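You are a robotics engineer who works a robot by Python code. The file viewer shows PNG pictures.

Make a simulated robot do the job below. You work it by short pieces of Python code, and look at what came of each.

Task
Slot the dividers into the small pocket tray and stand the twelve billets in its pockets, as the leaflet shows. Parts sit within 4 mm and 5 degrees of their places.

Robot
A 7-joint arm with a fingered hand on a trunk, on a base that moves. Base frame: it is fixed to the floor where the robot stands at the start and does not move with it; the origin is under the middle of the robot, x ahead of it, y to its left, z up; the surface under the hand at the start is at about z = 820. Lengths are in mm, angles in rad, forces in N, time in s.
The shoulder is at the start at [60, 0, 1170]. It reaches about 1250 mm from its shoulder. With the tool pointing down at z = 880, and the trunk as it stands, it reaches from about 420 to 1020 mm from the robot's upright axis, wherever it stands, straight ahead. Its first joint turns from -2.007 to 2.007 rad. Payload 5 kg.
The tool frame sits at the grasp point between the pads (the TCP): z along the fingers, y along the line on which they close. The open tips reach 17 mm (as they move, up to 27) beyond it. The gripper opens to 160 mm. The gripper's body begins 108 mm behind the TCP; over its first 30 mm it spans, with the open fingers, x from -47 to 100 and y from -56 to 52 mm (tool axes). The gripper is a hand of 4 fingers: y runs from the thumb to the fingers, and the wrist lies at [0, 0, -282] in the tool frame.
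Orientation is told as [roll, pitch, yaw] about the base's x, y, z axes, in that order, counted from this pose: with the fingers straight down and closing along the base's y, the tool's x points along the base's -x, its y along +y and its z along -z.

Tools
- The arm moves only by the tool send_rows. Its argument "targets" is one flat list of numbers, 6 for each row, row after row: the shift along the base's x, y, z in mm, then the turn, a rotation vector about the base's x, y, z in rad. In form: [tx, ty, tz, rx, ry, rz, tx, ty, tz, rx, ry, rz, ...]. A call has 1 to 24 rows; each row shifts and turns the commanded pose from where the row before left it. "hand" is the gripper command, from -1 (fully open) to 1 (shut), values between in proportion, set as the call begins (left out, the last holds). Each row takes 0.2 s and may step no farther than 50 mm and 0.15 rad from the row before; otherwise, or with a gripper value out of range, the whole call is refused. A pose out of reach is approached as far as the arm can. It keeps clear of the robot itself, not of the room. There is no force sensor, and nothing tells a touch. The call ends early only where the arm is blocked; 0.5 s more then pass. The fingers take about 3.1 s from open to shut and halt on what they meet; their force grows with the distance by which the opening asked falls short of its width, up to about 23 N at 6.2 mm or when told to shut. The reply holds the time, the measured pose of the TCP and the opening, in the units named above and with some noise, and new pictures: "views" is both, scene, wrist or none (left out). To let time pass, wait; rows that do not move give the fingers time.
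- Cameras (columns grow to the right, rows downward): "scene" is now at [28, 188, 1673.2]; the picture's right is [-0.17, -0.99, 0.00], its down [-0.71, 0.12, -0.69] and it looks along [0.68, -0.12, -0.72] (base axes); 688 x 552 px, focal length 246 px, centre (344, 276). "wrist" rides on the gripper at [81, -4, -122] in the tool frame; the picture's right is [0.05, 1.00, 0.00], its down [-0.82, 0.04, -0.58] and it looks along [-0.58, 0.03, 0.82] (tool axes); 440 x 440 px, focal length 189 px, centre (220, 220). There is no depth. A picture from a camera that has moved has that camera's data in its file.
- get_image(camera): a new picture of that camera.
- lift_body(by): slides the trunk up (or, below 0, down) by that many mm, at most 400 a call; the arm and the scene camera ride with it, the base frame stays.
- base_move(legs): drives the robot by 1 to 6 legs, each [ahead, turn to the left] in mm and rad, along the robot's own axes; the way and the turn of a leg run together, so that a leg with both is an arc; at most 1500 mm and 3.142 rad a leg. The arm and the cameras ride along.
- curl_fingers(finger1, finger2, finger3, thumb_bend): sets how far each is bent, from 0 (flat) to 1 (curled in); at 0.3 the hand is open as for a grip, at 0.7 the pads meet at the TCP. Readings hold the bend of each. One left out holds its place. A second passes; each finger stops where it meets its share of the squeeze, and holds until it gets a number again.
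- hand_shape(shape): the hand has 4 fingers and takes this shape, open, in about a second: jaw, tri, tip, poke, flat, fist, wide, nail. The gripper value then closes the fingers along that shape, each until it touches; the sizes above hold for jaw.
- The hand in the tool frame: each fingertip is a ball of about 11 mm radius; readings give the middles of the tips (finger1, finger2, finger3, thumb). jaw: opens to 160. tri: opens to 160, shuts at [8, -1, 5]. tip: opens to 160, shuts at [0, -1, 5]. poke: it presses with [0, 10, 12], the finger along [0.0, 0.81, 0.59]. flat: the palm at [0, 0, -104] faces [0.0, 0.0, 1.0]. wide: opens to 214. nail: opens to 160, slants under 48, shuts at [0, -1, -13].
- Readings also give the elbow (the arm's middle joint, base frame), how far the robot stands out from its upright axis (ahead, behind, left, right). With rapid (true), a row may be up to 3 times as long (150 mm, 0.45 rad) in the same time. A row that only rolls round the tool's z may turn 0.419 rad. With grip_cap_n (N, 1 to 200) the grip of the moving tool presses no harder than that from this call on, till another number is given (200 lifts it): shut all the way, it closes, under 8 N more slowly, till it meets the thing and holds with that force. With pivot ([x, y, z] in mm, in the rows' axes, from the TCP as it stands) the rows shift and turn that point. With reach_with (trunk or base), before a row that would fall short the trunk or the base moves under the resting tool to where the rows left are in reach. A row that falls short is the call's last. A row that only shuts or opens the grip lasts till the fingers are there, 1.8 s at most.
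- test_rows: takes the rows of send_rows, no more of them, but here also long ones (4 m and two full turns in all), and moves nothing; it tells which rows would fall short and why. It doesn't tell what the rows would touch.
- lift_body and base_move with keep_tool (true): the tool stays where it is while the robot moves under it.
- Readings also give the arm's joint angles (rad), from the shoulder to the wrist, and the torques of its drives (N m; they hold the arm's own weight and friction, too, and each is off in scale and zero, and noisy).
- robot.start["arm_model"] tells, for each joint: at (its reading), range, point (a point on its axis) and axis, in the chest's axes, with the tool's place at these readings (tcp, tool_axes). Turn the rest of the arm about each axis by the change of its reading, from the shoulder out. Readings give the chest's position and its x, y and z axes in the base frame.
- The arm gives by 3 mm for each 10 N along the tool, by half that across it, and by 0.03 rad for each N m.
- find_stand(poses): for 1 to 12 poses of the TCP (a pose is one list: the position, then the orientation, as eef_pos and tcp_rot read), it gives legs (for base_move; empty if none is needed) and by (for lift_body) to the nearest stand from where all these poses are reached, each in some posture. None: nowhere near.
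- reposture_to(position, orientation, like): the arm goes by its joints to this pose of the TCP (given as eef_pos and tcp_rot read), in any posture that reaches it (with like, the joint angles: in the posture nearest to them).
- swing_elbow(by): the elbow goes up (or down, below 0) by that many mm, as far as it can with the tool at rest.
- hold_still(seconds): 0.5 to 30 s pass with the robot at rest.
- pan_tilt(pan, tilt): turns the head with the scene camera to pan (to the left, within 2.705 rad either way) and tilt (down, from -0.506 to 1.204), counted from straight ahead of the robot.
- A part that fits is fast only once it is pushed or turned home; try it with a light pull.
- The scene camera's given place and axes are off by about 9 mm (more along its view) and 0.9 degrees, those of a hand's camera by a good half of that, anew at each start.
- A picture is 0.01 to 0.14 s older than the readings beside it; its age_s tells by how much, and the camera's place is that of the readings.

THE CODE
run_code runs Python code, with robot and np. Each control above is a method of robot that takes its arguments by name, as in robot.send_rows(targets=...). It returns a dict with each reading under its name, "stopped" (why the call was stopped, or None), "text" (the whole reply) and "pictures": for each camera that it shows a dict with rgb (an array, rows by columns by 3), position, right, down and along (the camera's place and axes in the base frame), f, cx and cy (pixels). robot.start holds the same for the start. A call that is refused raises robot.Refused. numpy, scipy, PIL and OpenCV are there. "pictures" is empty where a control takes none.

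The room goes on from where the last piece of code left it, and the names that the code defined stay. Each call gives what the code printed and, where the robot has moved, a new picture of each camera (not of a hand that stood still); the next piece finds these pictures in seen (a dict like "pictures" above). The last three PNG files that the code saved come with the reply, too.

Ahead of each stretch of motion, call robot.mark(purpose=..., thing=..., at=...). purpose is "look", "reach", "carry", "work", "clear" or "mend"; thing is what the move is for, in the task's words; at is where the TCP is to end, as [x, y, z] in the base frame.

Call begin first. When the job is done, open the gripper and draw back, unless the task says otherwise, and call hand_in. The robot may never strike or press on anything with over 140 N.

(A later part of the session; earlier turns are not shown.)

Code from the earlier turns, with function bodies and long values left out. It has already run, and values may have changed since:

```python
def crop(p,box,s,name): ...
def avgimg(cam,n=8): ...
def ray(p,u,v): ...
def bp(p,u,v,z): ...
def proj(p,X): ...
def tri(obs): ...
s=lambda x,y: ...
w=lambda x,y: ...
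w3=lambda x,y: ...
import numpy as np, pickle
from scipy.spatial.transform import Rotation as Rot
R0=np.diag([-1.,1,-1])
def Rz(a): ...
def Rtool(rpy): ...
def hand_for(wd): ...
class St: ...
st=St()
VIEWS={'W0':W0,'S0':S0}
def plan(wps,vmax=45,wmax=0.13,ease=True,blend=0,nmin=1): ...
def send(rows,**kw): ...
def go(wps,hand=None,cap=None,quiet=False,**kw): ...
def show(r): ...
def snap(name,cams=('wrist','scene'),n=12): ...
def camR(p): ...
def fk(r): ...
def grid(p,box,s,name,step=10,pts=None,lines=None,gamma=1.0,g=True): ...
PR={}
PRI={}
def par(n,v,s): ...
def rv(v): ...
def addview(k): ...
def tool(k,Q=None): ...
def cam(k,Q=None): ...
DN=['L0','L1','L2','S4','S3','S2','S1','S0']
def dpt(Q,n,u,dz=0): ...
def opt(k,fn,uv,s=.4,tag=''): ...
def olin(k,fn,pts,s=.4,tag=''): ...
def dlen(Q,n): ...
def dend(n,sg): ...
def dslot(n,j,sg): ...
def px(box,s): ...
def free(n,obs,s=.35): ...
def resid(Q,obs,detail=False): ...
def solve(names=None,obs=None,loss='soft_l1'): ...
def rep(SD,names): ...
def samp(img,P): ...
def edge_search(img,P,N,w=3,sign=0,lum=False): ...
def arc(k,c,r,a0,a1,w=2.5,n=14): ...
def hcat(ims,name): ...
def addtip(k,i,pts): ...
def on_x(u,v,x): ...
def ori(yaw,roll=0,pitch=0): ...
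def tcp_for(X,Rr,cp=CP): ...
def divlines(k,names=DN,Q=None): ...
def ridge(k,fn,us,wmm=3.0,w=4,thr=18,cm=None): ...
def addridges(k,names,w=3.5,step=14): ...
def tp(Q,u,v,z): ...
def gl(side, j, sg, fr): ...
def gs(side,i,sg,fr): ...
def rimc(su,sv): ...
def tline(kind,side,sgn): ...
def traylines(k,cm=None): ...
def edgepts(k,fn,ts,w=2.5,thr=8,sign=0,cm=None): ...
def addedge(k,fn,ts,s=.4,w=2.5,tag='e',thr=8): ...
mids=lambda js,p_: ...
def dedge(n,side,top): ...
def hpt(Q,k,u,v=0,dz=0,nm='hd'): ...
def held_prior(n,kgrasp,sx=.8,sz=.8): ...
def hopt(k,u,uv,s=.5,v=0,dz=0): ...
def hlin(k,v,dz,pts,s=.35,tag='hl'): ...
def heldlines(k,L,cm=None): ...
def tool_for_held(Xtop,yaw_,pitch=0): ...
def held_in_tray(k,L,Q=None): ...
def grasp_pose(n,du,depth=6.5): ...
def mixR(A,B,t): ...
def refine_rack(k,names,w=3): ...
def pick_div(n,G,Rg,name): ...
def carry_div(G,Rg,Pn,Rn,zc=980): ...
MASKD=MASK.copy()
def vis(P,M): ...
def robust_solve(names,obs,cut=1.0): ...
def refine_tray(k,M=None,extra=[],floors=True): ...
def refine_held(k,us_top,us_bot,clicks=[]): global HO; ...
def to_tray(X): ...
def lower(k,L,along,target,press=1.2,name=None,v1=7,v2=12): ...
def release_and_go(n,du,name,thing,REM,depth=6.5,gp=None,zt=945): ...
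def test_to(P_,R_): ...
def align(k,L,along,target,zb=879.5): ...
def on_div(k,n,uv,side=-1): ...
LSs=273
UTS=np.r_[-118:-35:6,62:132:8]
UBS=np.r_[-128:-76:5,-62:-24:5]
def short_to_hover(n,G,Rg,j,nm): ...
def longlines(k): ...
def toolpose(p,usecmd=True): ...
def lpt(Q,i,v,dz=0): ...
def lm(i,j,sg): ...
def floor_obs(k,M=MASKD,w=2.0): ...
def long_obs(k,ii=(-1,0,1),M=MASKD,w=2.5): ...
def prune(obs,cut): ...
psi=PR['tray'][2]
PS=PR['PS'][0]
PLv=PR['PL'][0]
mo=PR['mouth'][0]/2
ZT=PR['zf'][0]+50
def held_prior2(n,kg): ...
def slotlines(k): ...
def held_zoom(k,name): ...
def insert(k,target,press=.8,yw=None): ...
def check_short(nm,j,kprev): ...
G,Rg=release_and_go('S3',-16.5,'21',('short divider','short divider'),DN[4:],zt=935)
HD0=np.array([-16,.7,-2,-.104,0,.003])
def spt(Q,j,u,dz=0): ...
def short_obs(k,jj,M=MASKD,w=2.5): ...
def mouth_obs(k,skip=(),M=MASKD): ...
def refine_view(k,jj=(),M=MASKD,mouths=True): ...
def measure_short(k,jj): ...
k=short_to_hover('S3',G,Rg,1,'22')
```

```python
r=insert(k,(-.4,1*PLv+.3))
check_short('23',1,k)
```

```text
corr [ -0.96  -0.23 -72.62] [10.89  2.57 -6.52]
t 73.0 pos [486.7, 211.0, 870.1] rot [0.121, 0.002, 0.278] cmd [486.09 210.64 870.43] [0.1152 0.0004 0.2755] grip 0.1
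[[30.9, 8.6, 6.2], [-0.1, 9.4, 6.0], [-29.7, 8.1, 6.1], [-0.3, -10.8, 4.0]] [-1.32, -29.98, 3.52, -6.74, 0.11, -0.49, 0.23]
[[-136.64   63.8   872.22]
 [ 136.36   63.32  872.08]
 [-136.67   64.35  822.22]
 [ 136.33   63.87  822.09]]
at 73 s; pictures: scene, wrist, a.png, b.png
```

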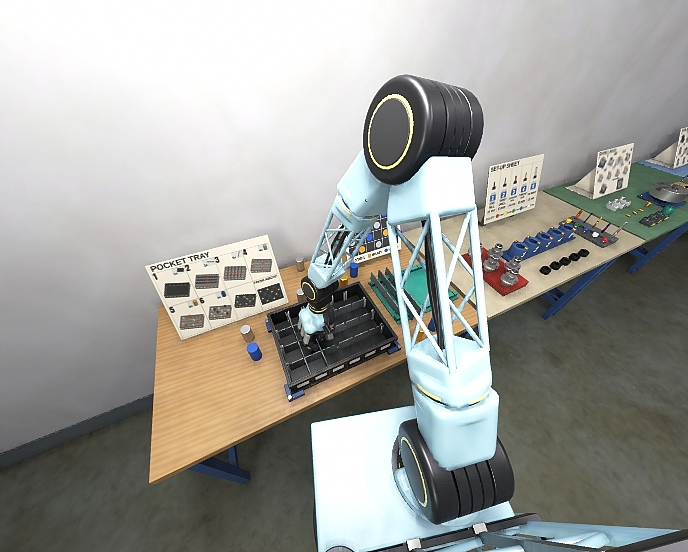

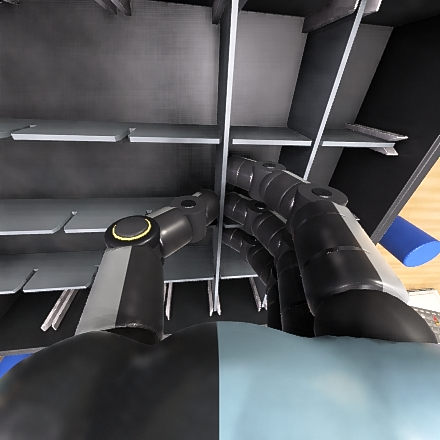

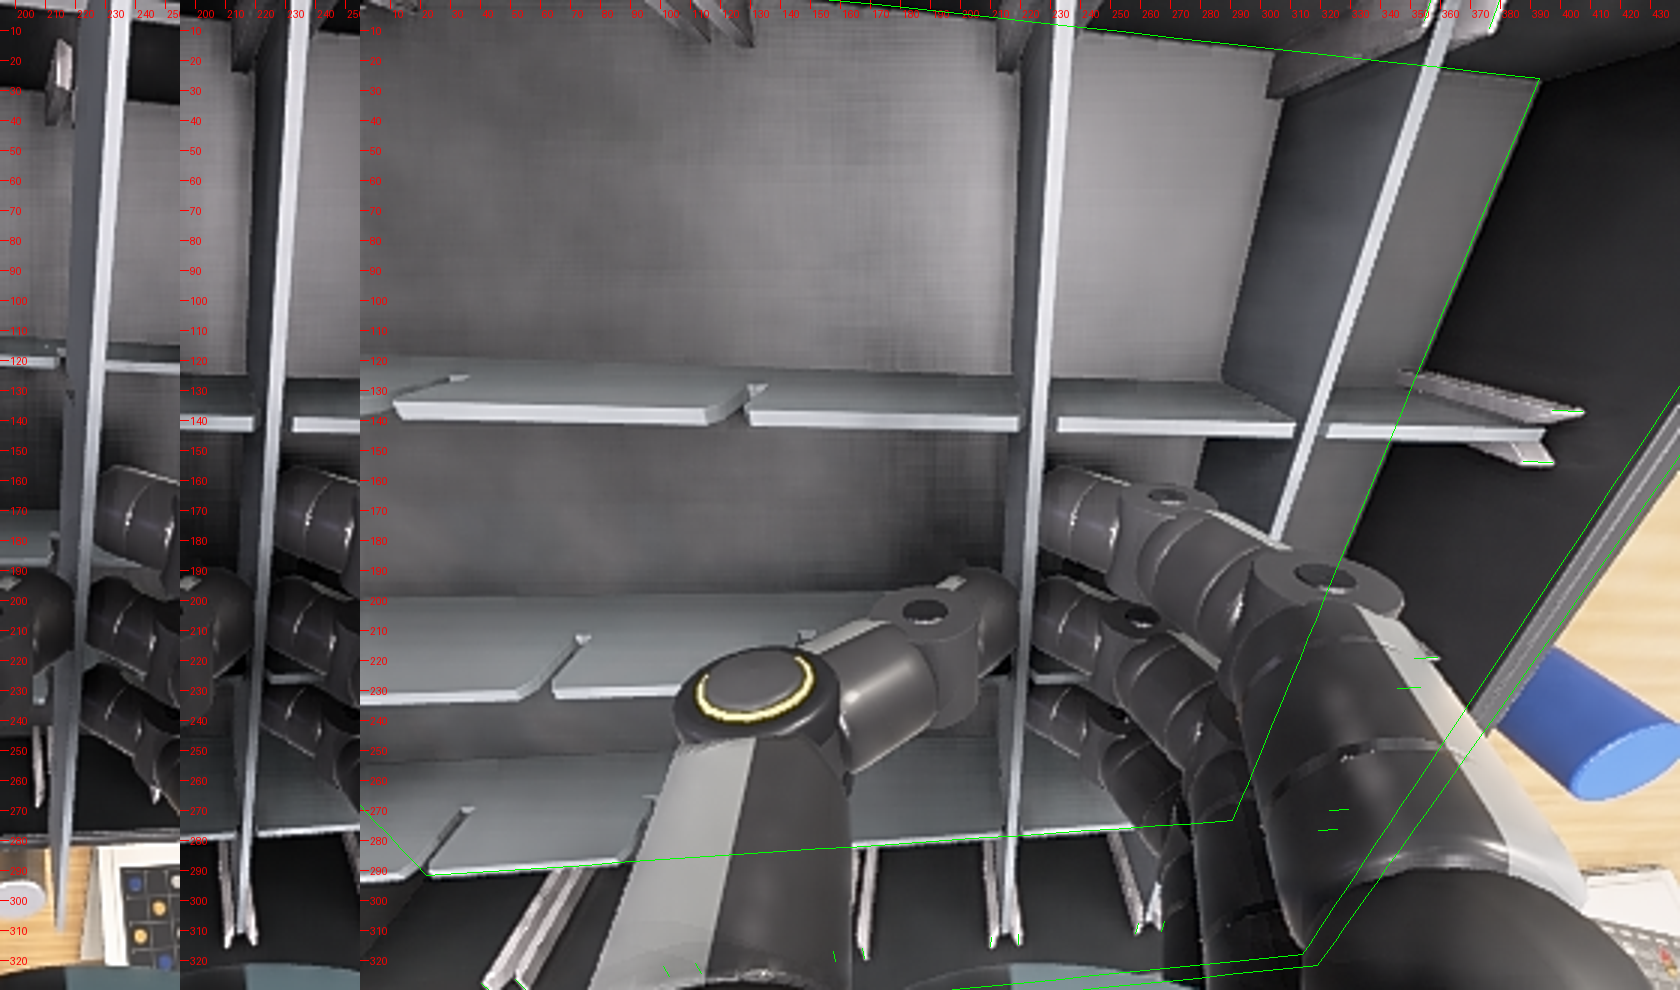

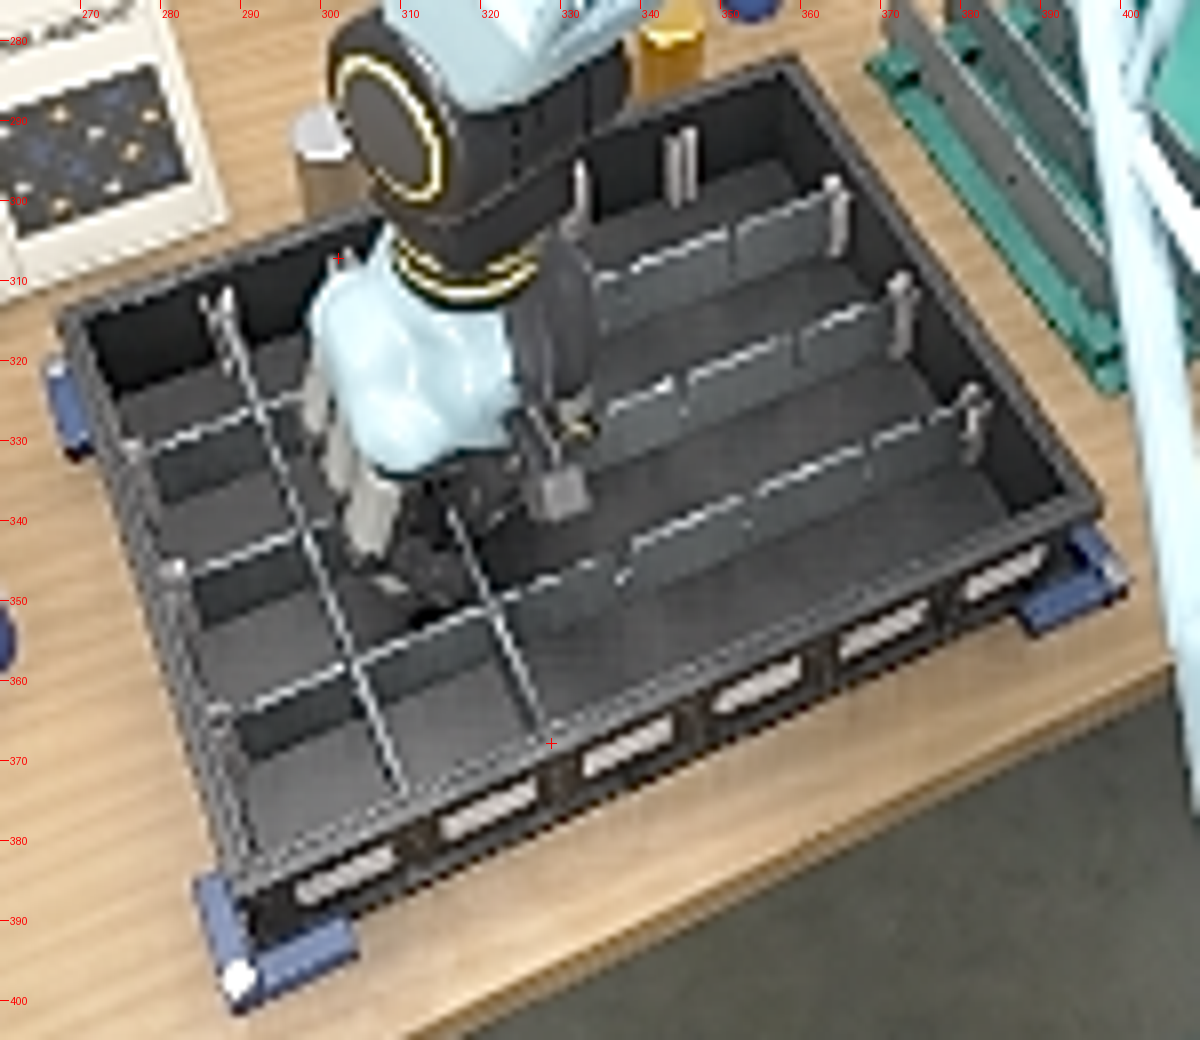

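```python
def next_short(n,j,nm,jj):
    robot.mark(purpose='clear',thing='short divider',at=list(map(float,st.p+[0,0,45])))
    r=send([np.zeros(6)],hand=hand_for(12))
    G,Rg=grasp_pose(n,-16.5,6.3)
    robot.mark(purpose='reach',thing='short divider',at=list(map(float,G)))
    p0=st.p.copy(); Rc=st.R
    r=go([(p0+[0,0,25],Rc,20),(p0+[0,0,58],Rc,35),(np.r_[(.12*p0+.88*G)[:2],935],Rg,48),(G+[0,0,55],Rg,30),(G+[0,0,25],Rg,16),(G,Rg,11)],blend=1)
    assert np.linalg.norm(np.array(r['eef_pos'])-G)<4
    r=send([np.zeros(6)],hand=1); show(r); print(r['fingertips'])
    snap(nm+'g',('wrist',),6); addview('W'+nm+'g')
    held_prior(n,'W'+nm+'g'); PR['hd'][[1,3,5]]=HD0[[1,3,5]]
    Pn,Rn=tool_for_held(tp(PR,-.5,j*PLv+.3,945),psi)
    robot.mark(purpose='carry',thing='short divider',at=list(map(float,Pn+[0,0,-74])))
    mid=lambda t,z:np.r_[((1-t)*G+t*Pn)[:2],z]; zc=972
    r=go([(G+[0,0,25],Rg,15),(G+[0,0,85],Rg,35),(mid(.08,zc),Rg,45),(mid(.93,zc),Rn,48),(mid(1,zc-12),Rn,25),(Pn,Rn,15)],blend=1); print(r['joint angles'])
    snap(nm); k='W'+nm; addview(k); addview('S'+nm); measure_short(k,jj); return k
HD0[3]=-.108
k=next_short('S2',0,'24',(1,2))
```

```text
t 78.3 pos [659.3, -184.2, 872.6] rot [0.099, -0.002, 0.286] cmd [ 659.44 -184.91  873.49] [0.096  0.     0.2841] grip 11.4
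t 79.5 pos [659.4, -183.9, 872.6] rot [0.099, -0.002, 0.285] cmd [ 659.44 -184.91  873.49] [0.096  0.     0.2841] grip 0.0
[[29.9, 7.5, 6.1], [0.1, 8.7, 5.8], [-30.9, 9.9, 5.8], [0.3, -12.3, 2.9]]
prior [-15.673   0.502  -1.716  -0.1     0.002  -0.002]
t 82.8 pos [505.2, 150.0, 943.9] rot [0.109, -0.004, 0.286] cmd [504.49 150.66 943.18] [ 0.108  -0.0021  0.2818] grip 0.0
[0.178, 0.426, 0.503, 2.302, -0.208, 0.466, -1.384]
cost 43.22986362312769 n 88
cost 31.493373571725773 n 84
   [('flu-1', 17, -0.02), ('flv-1', 14, -0.08), ('flv1', 10, 0.11), ('T-1', 17, -0.09), ('T0', 9, 0.27), ('S1', 4, -0.65), ('S2', 6, 0.13)] mouths [-1.7  1.8 -1.3 -0.1  0.3  0.1  0.7]
  act-cmd [ 0.41 -0.33 -0.14] [-0.84 -1.59  3.56] sd [0.16 0.24 0.14]
cost 48.26389402425634 n 37
cost 12.30941024071336 n 35
   [('top', 19, -0.0), ('bot', 16, -0.08)]
hd [-15.6709   0.0228  -1.7092  -0.1116   0.0028  -0.0151] +- [0.7    0.0837 0.6997 0.0021 0.004  0.001 ]
[[-136.69    1.23  944.81]
 [ 136.28   -2.71  944.78]
 [-136.7     0.99  894.81]
 [ 136.27   -2.96  894.78]]
at 83 s; pictures: scene, wrist, b.png, a.png
```

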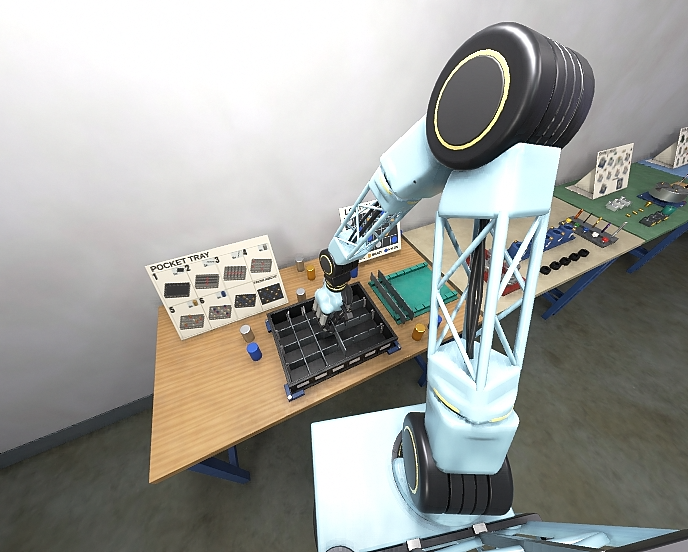

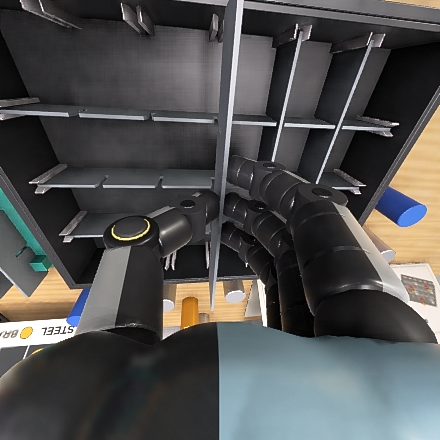

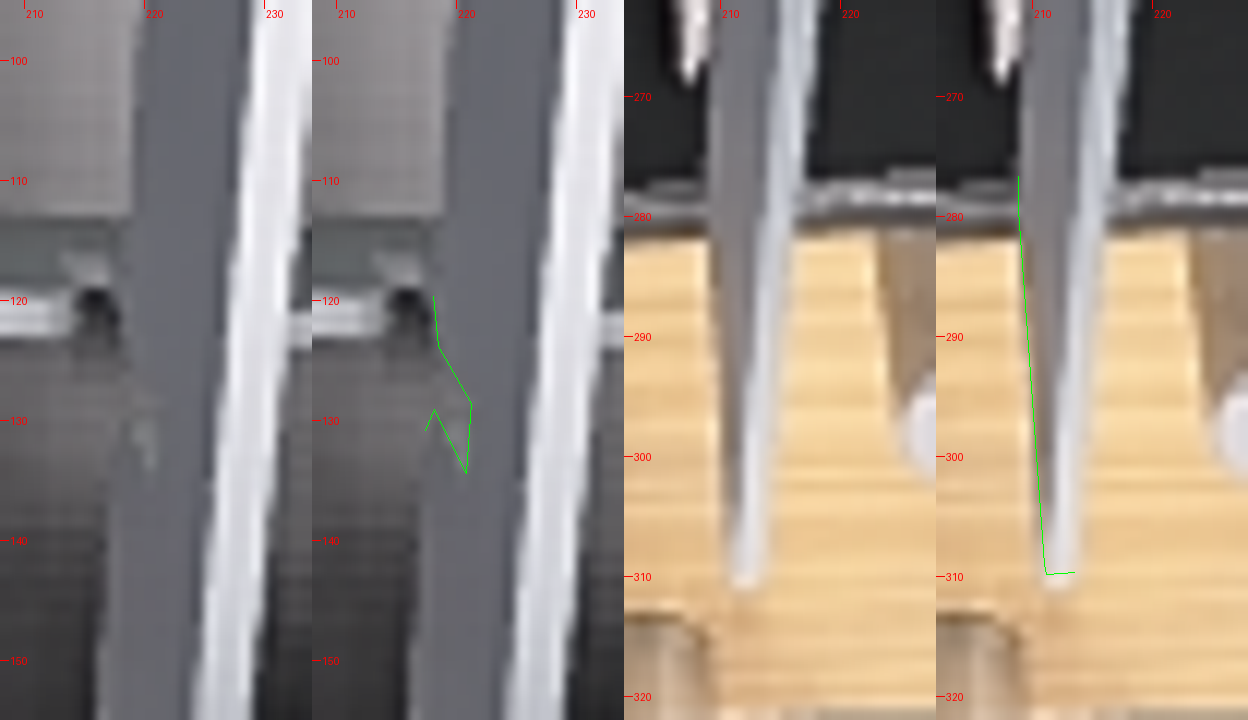

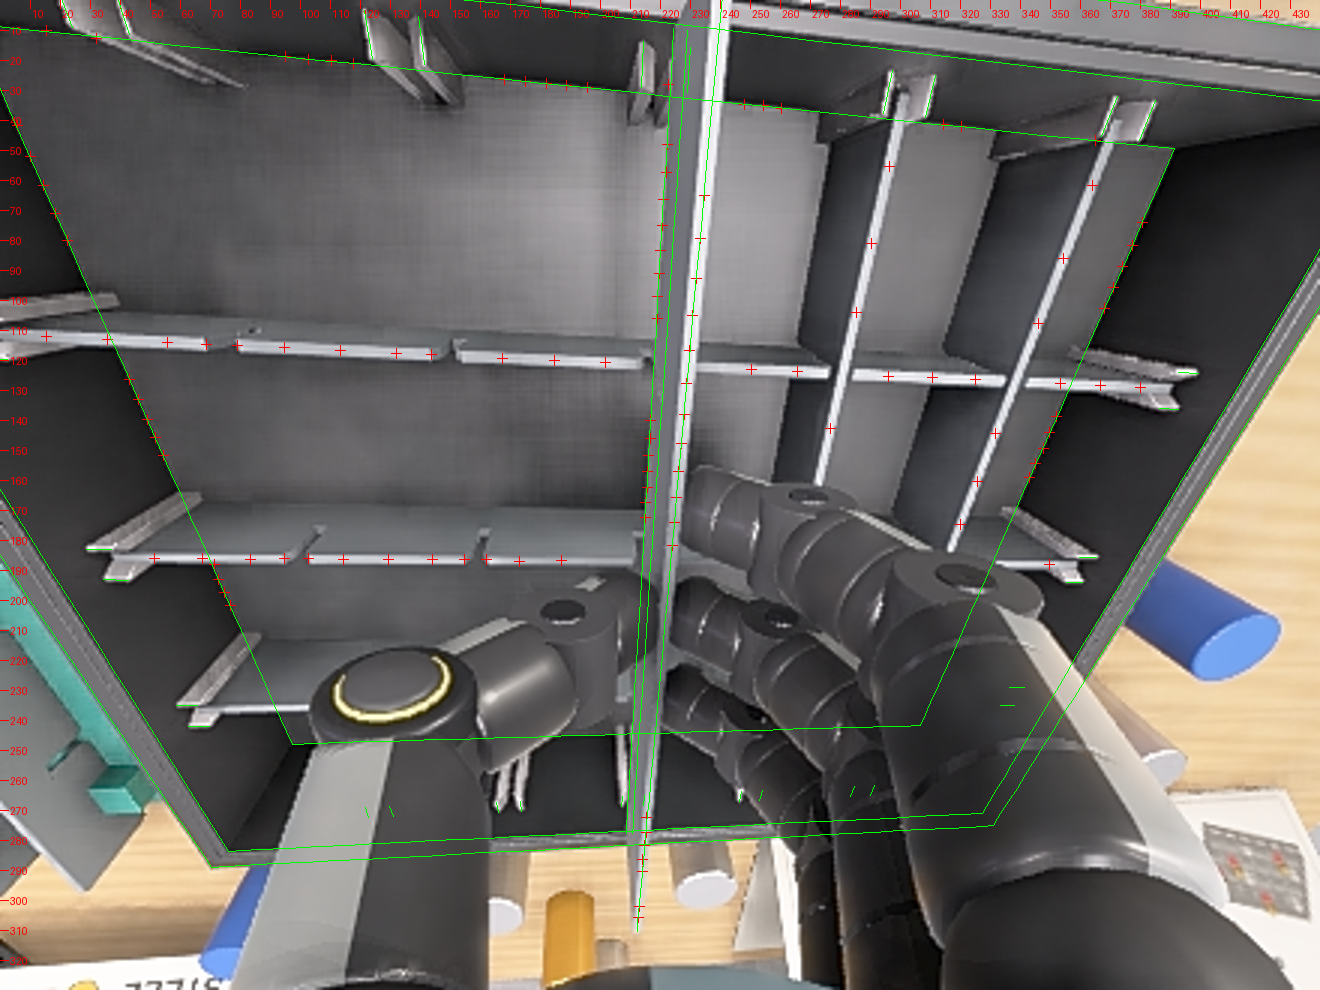

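```python
r=insert(k,(-.4,0*PLv+.3))
check_short('25',0,k)
```

```text
corr [ -0.42   0.74 -73.36] [ 4.71  1.25 14.45]
t 85.1 pos [505.0, 152.0, 870.5] rot [0.116, -0.007, 0.295] cmd [504.07 151.39 869.82] [ 0.1129 -0.0023  0.2963] grip 0.0
[[29.9, 7.5, 6.1], [0.1, 8.7, 5.8], [-29.4, 7.9, 6.3], [0.3, -12.3, 2.9]] [-2.67, -28.79, 3.53, -4.51, 0.27, -0.08, 0.26]
[[-136.41    1.45  871.5 ]
 [ 136.58    0.01  872.22]
 [-136.28    1.71  821.5 ]
 [ 136.72    0.27  822.22]]
at 85 s; pictures: scene, wrist, a.png, b.png
```

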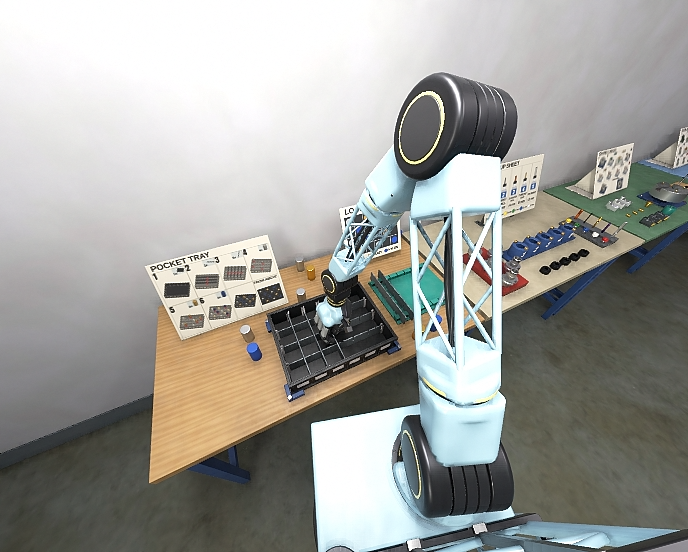

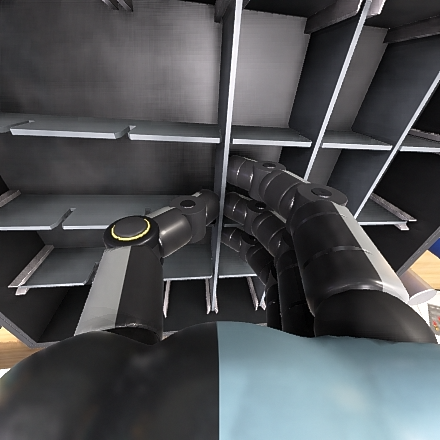

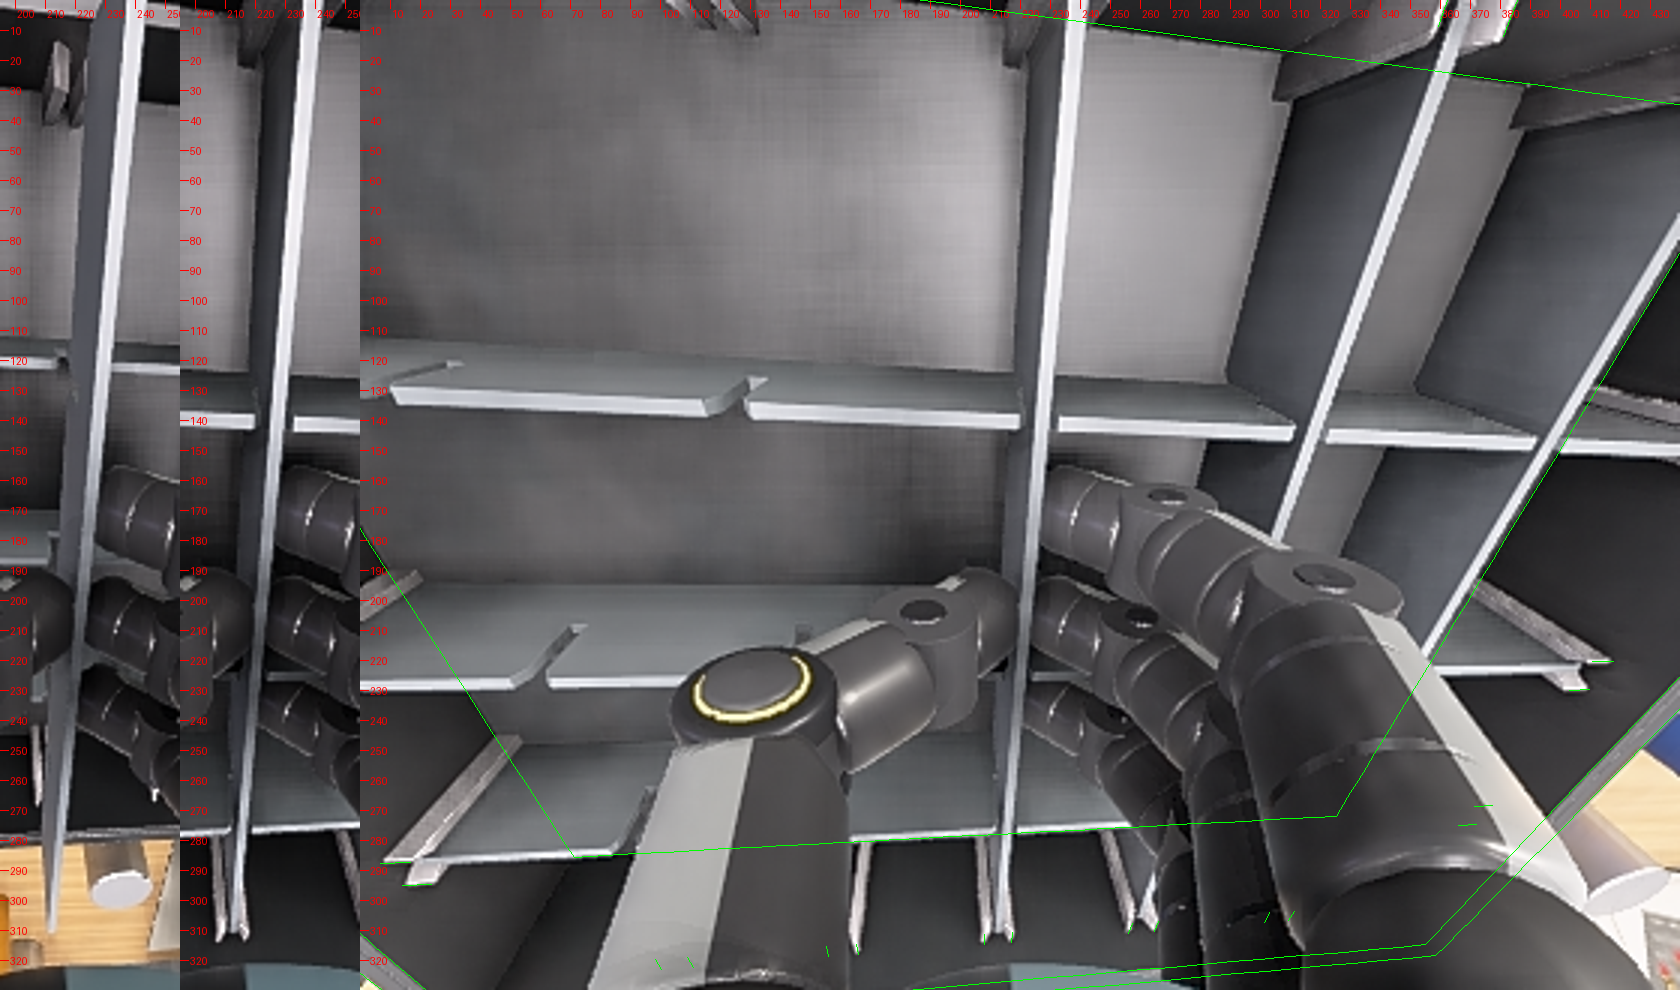

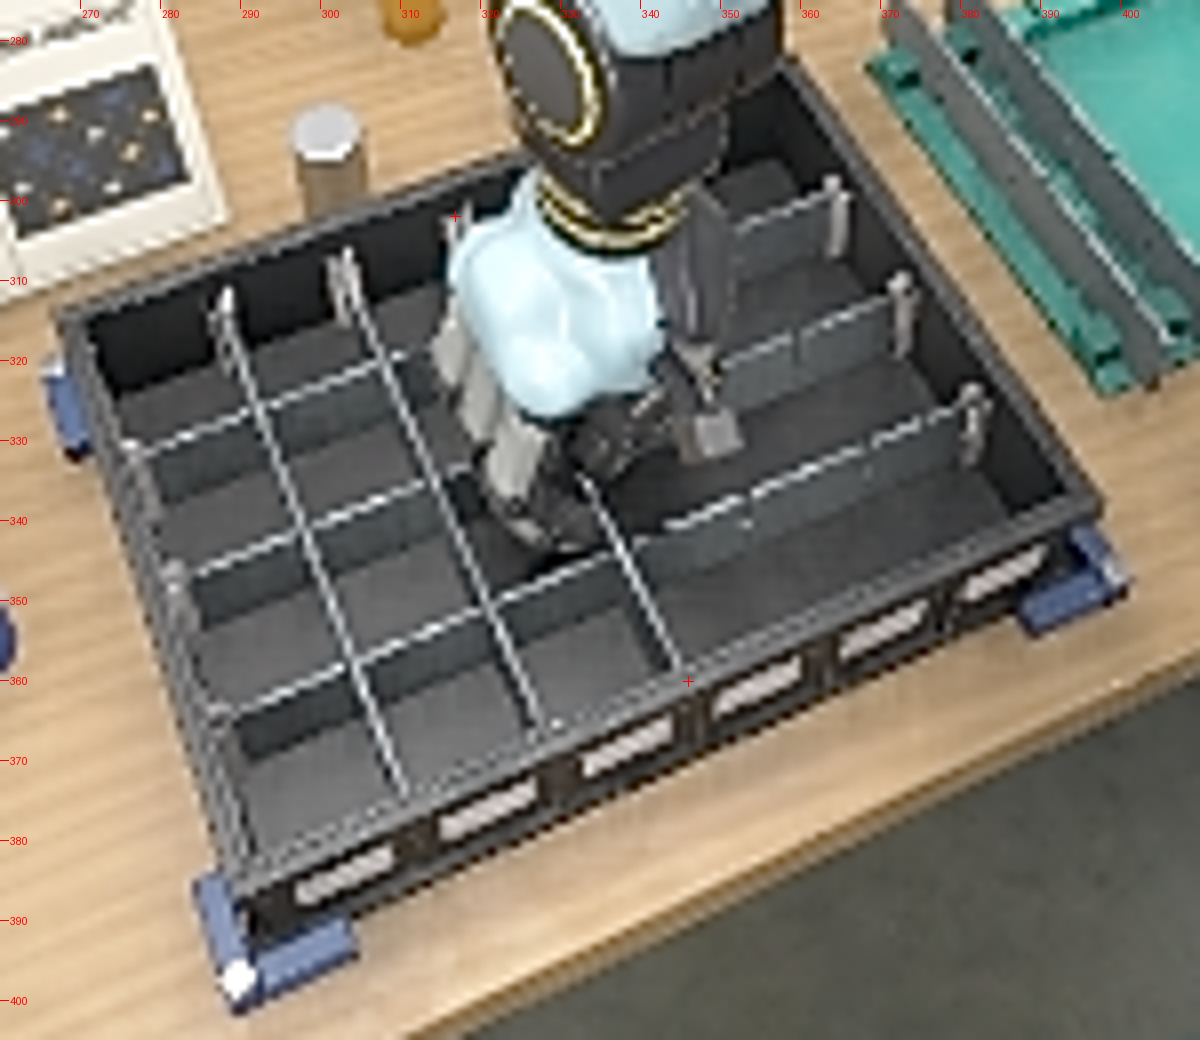

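```python
k=next_short('S1',-1,'26',(0,1,2))
```

```text
t 90.0 pos [648.2, -146.8, 873.6] rot [0.103, -0.002, 0.286] cmd [ 648.14 -146.56  873.49] [0.096  0.     0.2841] grip 13.0
t 91.4 pos [648.3, -146.6, 873.1] rot [0.103, -0.002, 0.286] cmd [ 648.14 -146.56  873.49] [0.096  0.     0.2841] grip 1.4
[[29.9, 9.3, 5.8], [0.0, 8.8, 6.5], [-30.2, 9.5, 5.5], [-0.2, -11.4, 3.8]]
prior [-16.369   0.741  -1.541  -0.103   0.001  -0.002]
t 94.3 pos [520.8, 90.9, 942.8] rot [0.108, -0.001, 0.285] cmd [521.45  90.29 943.38] [ 0.108  -0.0007  0.2819] grip 1.4
[0.332, 0.438, 0.529, 2.29, -0.229, 0.494, -1.496]
cost 44.958269095095176 n 91
cost 32.030574741166 n 90
   [('flu-1', 17, 0.05), ('flv-1', 13, -0.03), ('flv1', 14, 0.02), ('T-1', 17, -0.1), ('T0', 9, 0.18), ('S0', 4, -0.43), ('S1', 6, -0.46), ('S2', 7, 0.12)] mouths [-1.7 -0.4  1.2]
  act-cmd [-0.6  -0.15 -1.17] [-0.77  1.93  4.25] sd [0.15 0.2  0.17]
cost 52.92766816117153 n 42
cost 8.238121126517875 n 39
   [('top', 23, 0.03), ('bot', 16, -0.02)]
hd [-16.3673  -0.0159  -1.5338  -0.1085   0.001   -0.0086] +- [0.7    0.0754 0.6998 0.002  0.004  0.0008]
[[-137.61  -62.    944.09]
 [ 135.38  -64.    943.33]
 [-137.75  -62.03  894.09]
 [ 135.24  -64.04  893.33]]
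at 94 s; pictures: scene, wrist, b.png, a.png
```

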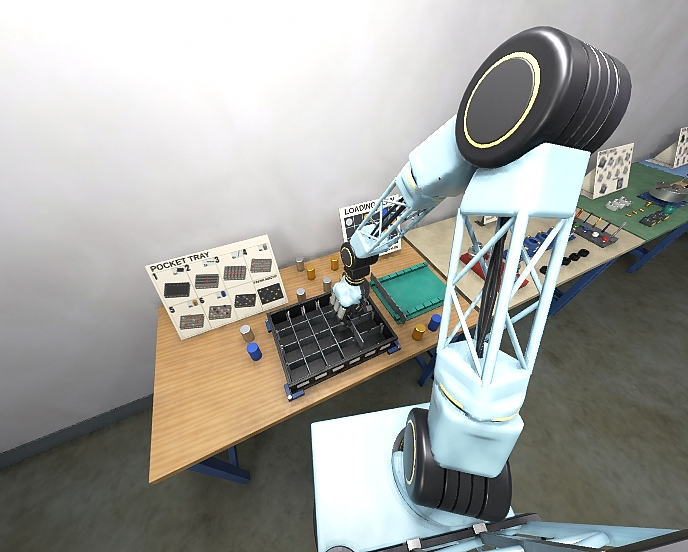

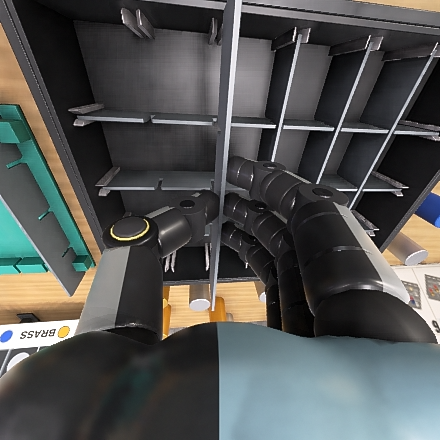

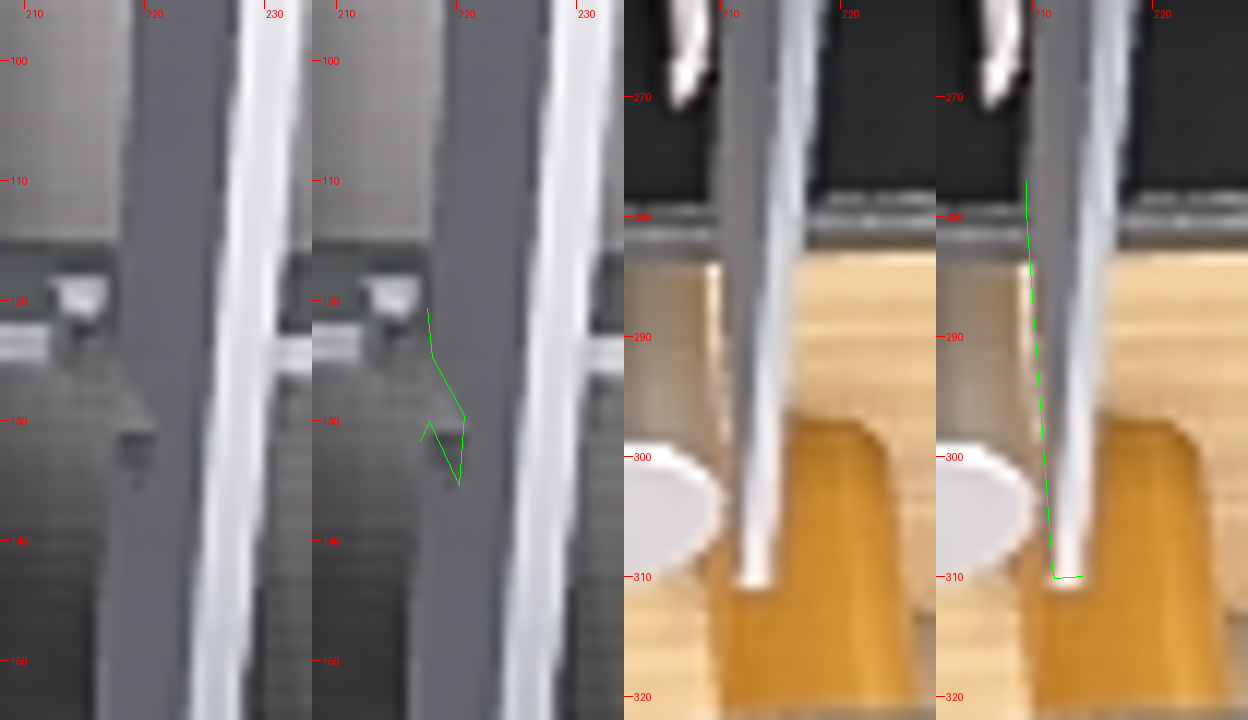

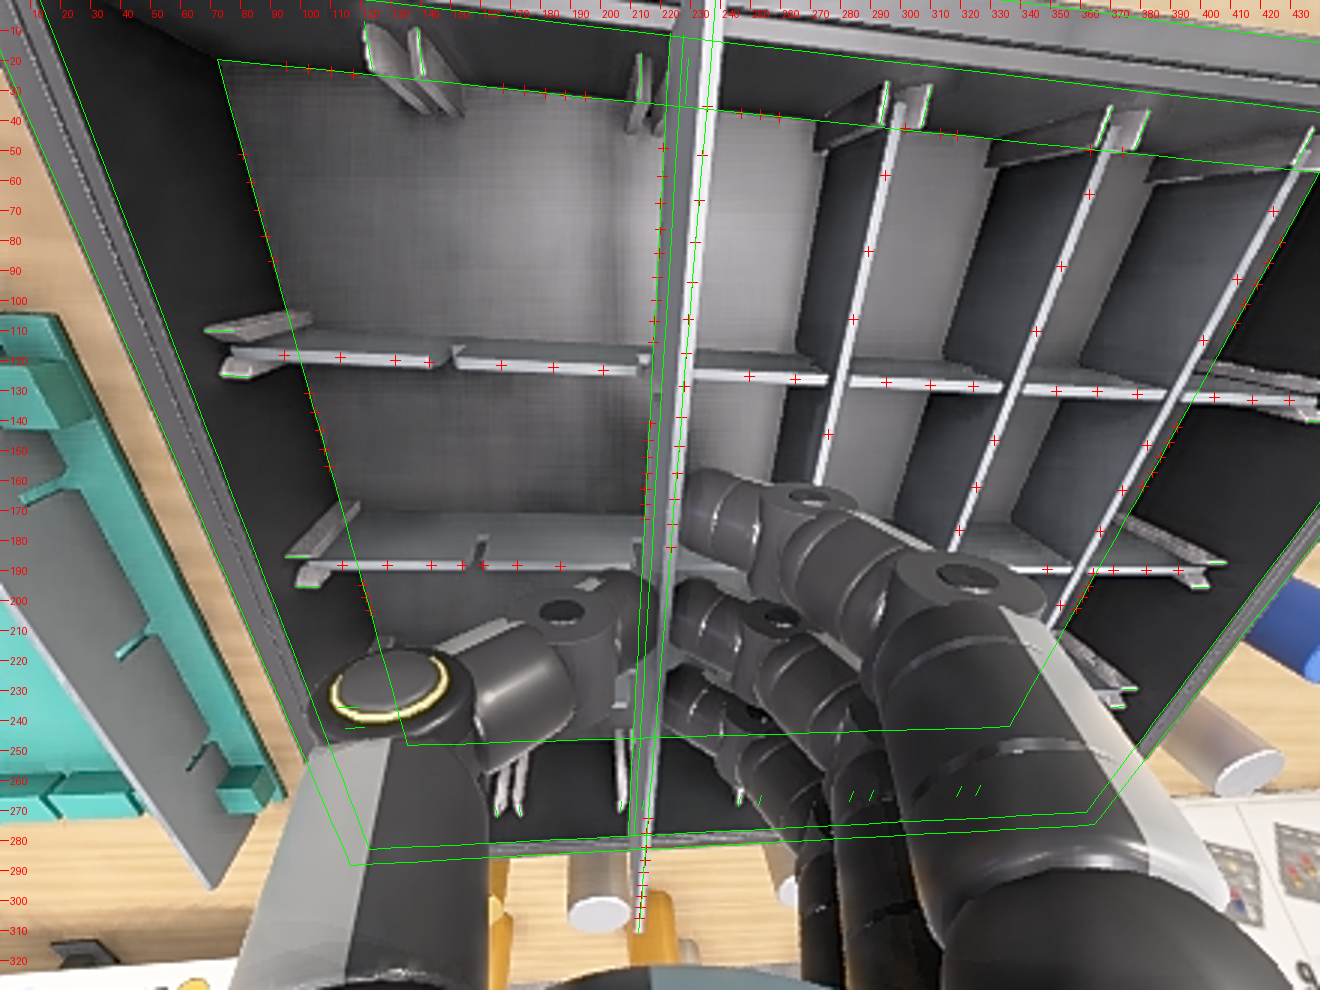

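```python
r=insert(k,(-.5,-1*PLv+.1))
check_short('27',-1,k)
```

```text
corr [  0.51   0.46 -72.31] [ 1.44 -2.48  7.35]
t 96.8 pos [522.1, 90.8, 870.6] rot [0.108, -0.001, 0.285] cmd [521.96  90.74 871.07] [ 0.1087 -0.0035  0.2893] grip 1.4
[[29.9, 9.3, 5.8], [0.0, 8.8, 6.5], [-30.2, 8.2, 5.3], [-0.2, -11.4, 3.8]] [-1.15, -30.8, 3.46, -6.54, 0.21, -0.25, 0.25]
[[-135.75  -61.24  872.32]
 [ 137.24  -63.73  872.31]
 [-135.75  -61.25  822.32]
 [ 137.24  -63.74  822.31]]
at 97 s; pictures: scene, wrist, a.png, b.png
```

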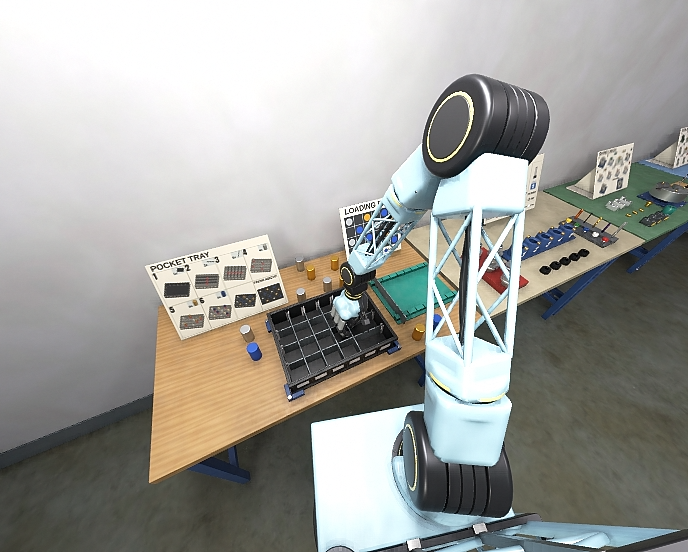

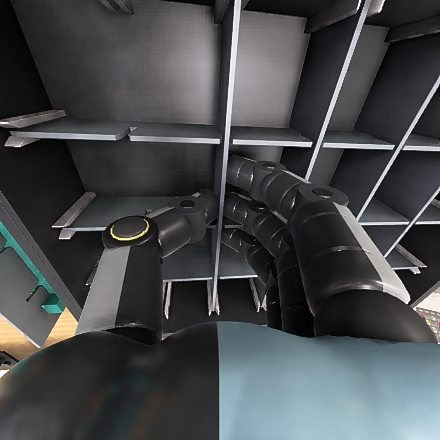

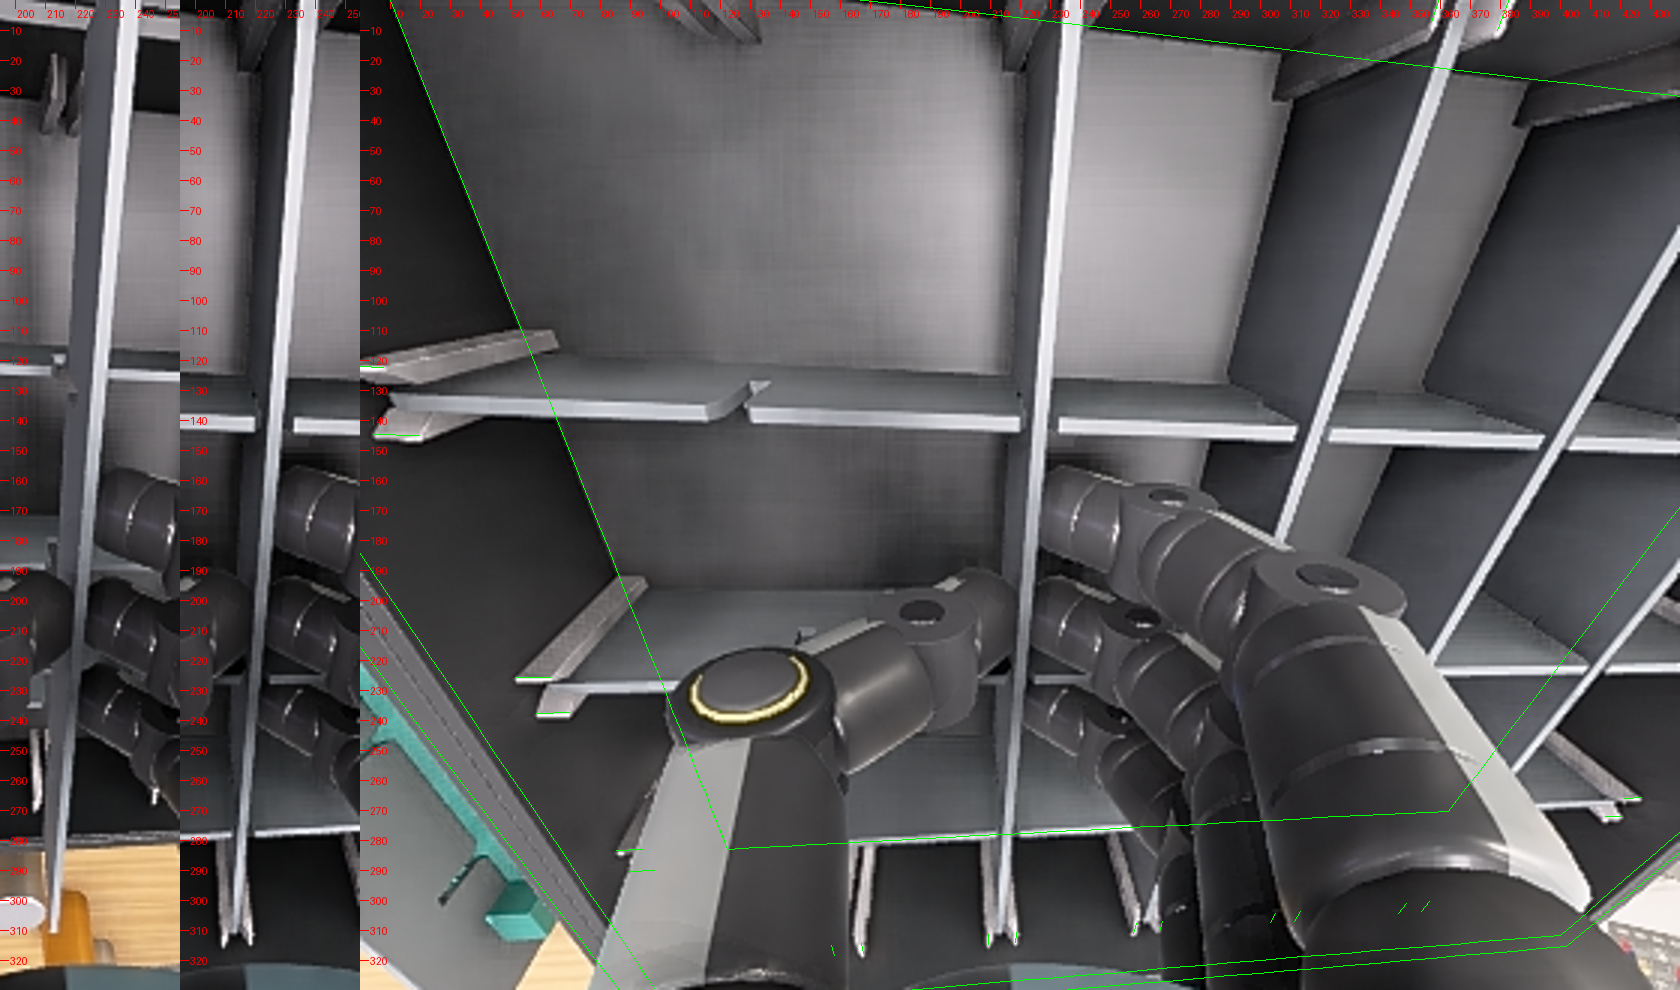

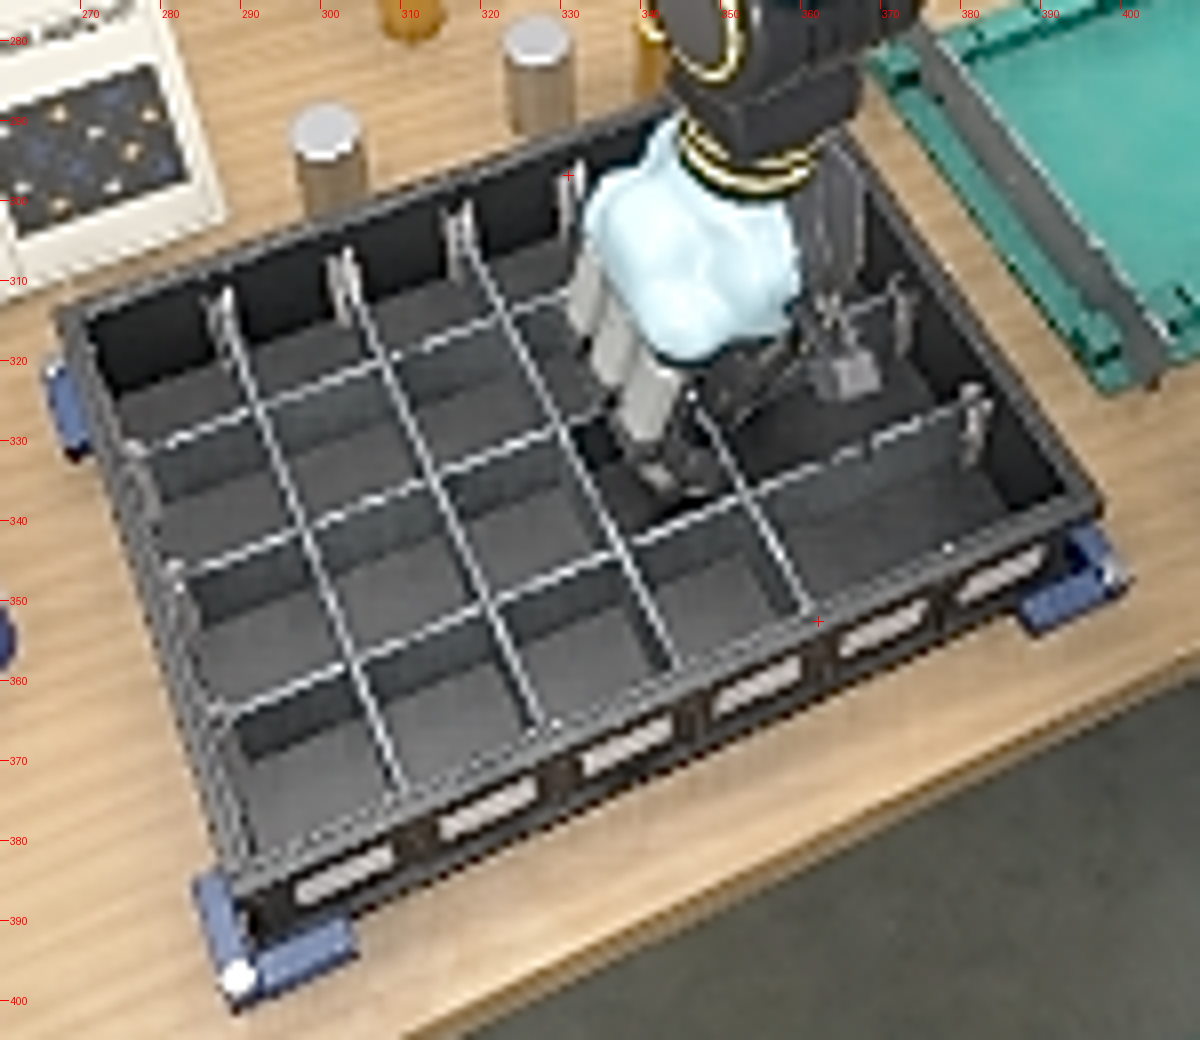

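```python
k=next_short('S0',-2,'28',(-1,0,1,2))
```

```text
t 101.4 pos [637.0, -107.8, 872.2] rot [0.1, -0.003, 0.286] cmd [ 637.21 -108.2   873.49] [0.096  0.     0.2841] grip 12.0
t 102.5 pos [637.0, -107.7, 871.9] rot [0.1, -0.003, 0.286] cmd [ 637.21 -108.2   873.49] [0.096  0.     0.2841] grip 0.1
[[30.4, 10.2, 6.1], [0.3, 10.7, 6.4], [-30.3, 10.6, 6.0], [-0.4, -10.5, 3.6]]
prior [-16.254   0.608  -2.045  -0.1     0.002  -0.002]
t 105.0 pos [537.3, 30.2, 941.8] rot [0.109, -0.001, 0.286] cmd [539.17  30.22 942.85] [ 0.108  -0.0022  0.2818] grip 0.1
[0.457, 0.459, 0.531, 2.26, -0.248, 0.518, -1.609]
cost 47.318803825473665 n 81
cost 52.74192062919599 n 79
   [('flu-1', 14, 0.0), ('flv-1', 10, 0.01), ('flv1', 6, -0.48), ('T-1', 14, -0.07), ('T0', 9, 0.38), ('T1', 3, -0.49), ('S-1', 4, 0.03), ('S0', 6, -0.02), ('S1', 7, 0.22), ('S2', 6, 1.0)] mouths []
  act-cmd [-1.27 -0.31 -1.57] [-4.5   0.52  5.57] sd [0.17 0.18 0.24]
cost 56.530171580267115 n 38
cost 5.87731271629365 n 36
   [('top', 20, -0.01), ('bot', 16, 0.01)]
hd [-16.2547   0.8872  -2.0474  -0.1079   0.0025  -0.0084] +- [0.7    0.0785 0.6997 0.0022 0.004  0.0009]
[[-138.3  -123.94  943.75]
 [ 134.69 -125.52  943.1 ]
 [-138.42 -124.14  893.75]
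 [ 134.57 -125.72  893.1 ]]
at 105 s; pictures: scene, wrist, b.png, a.png
```

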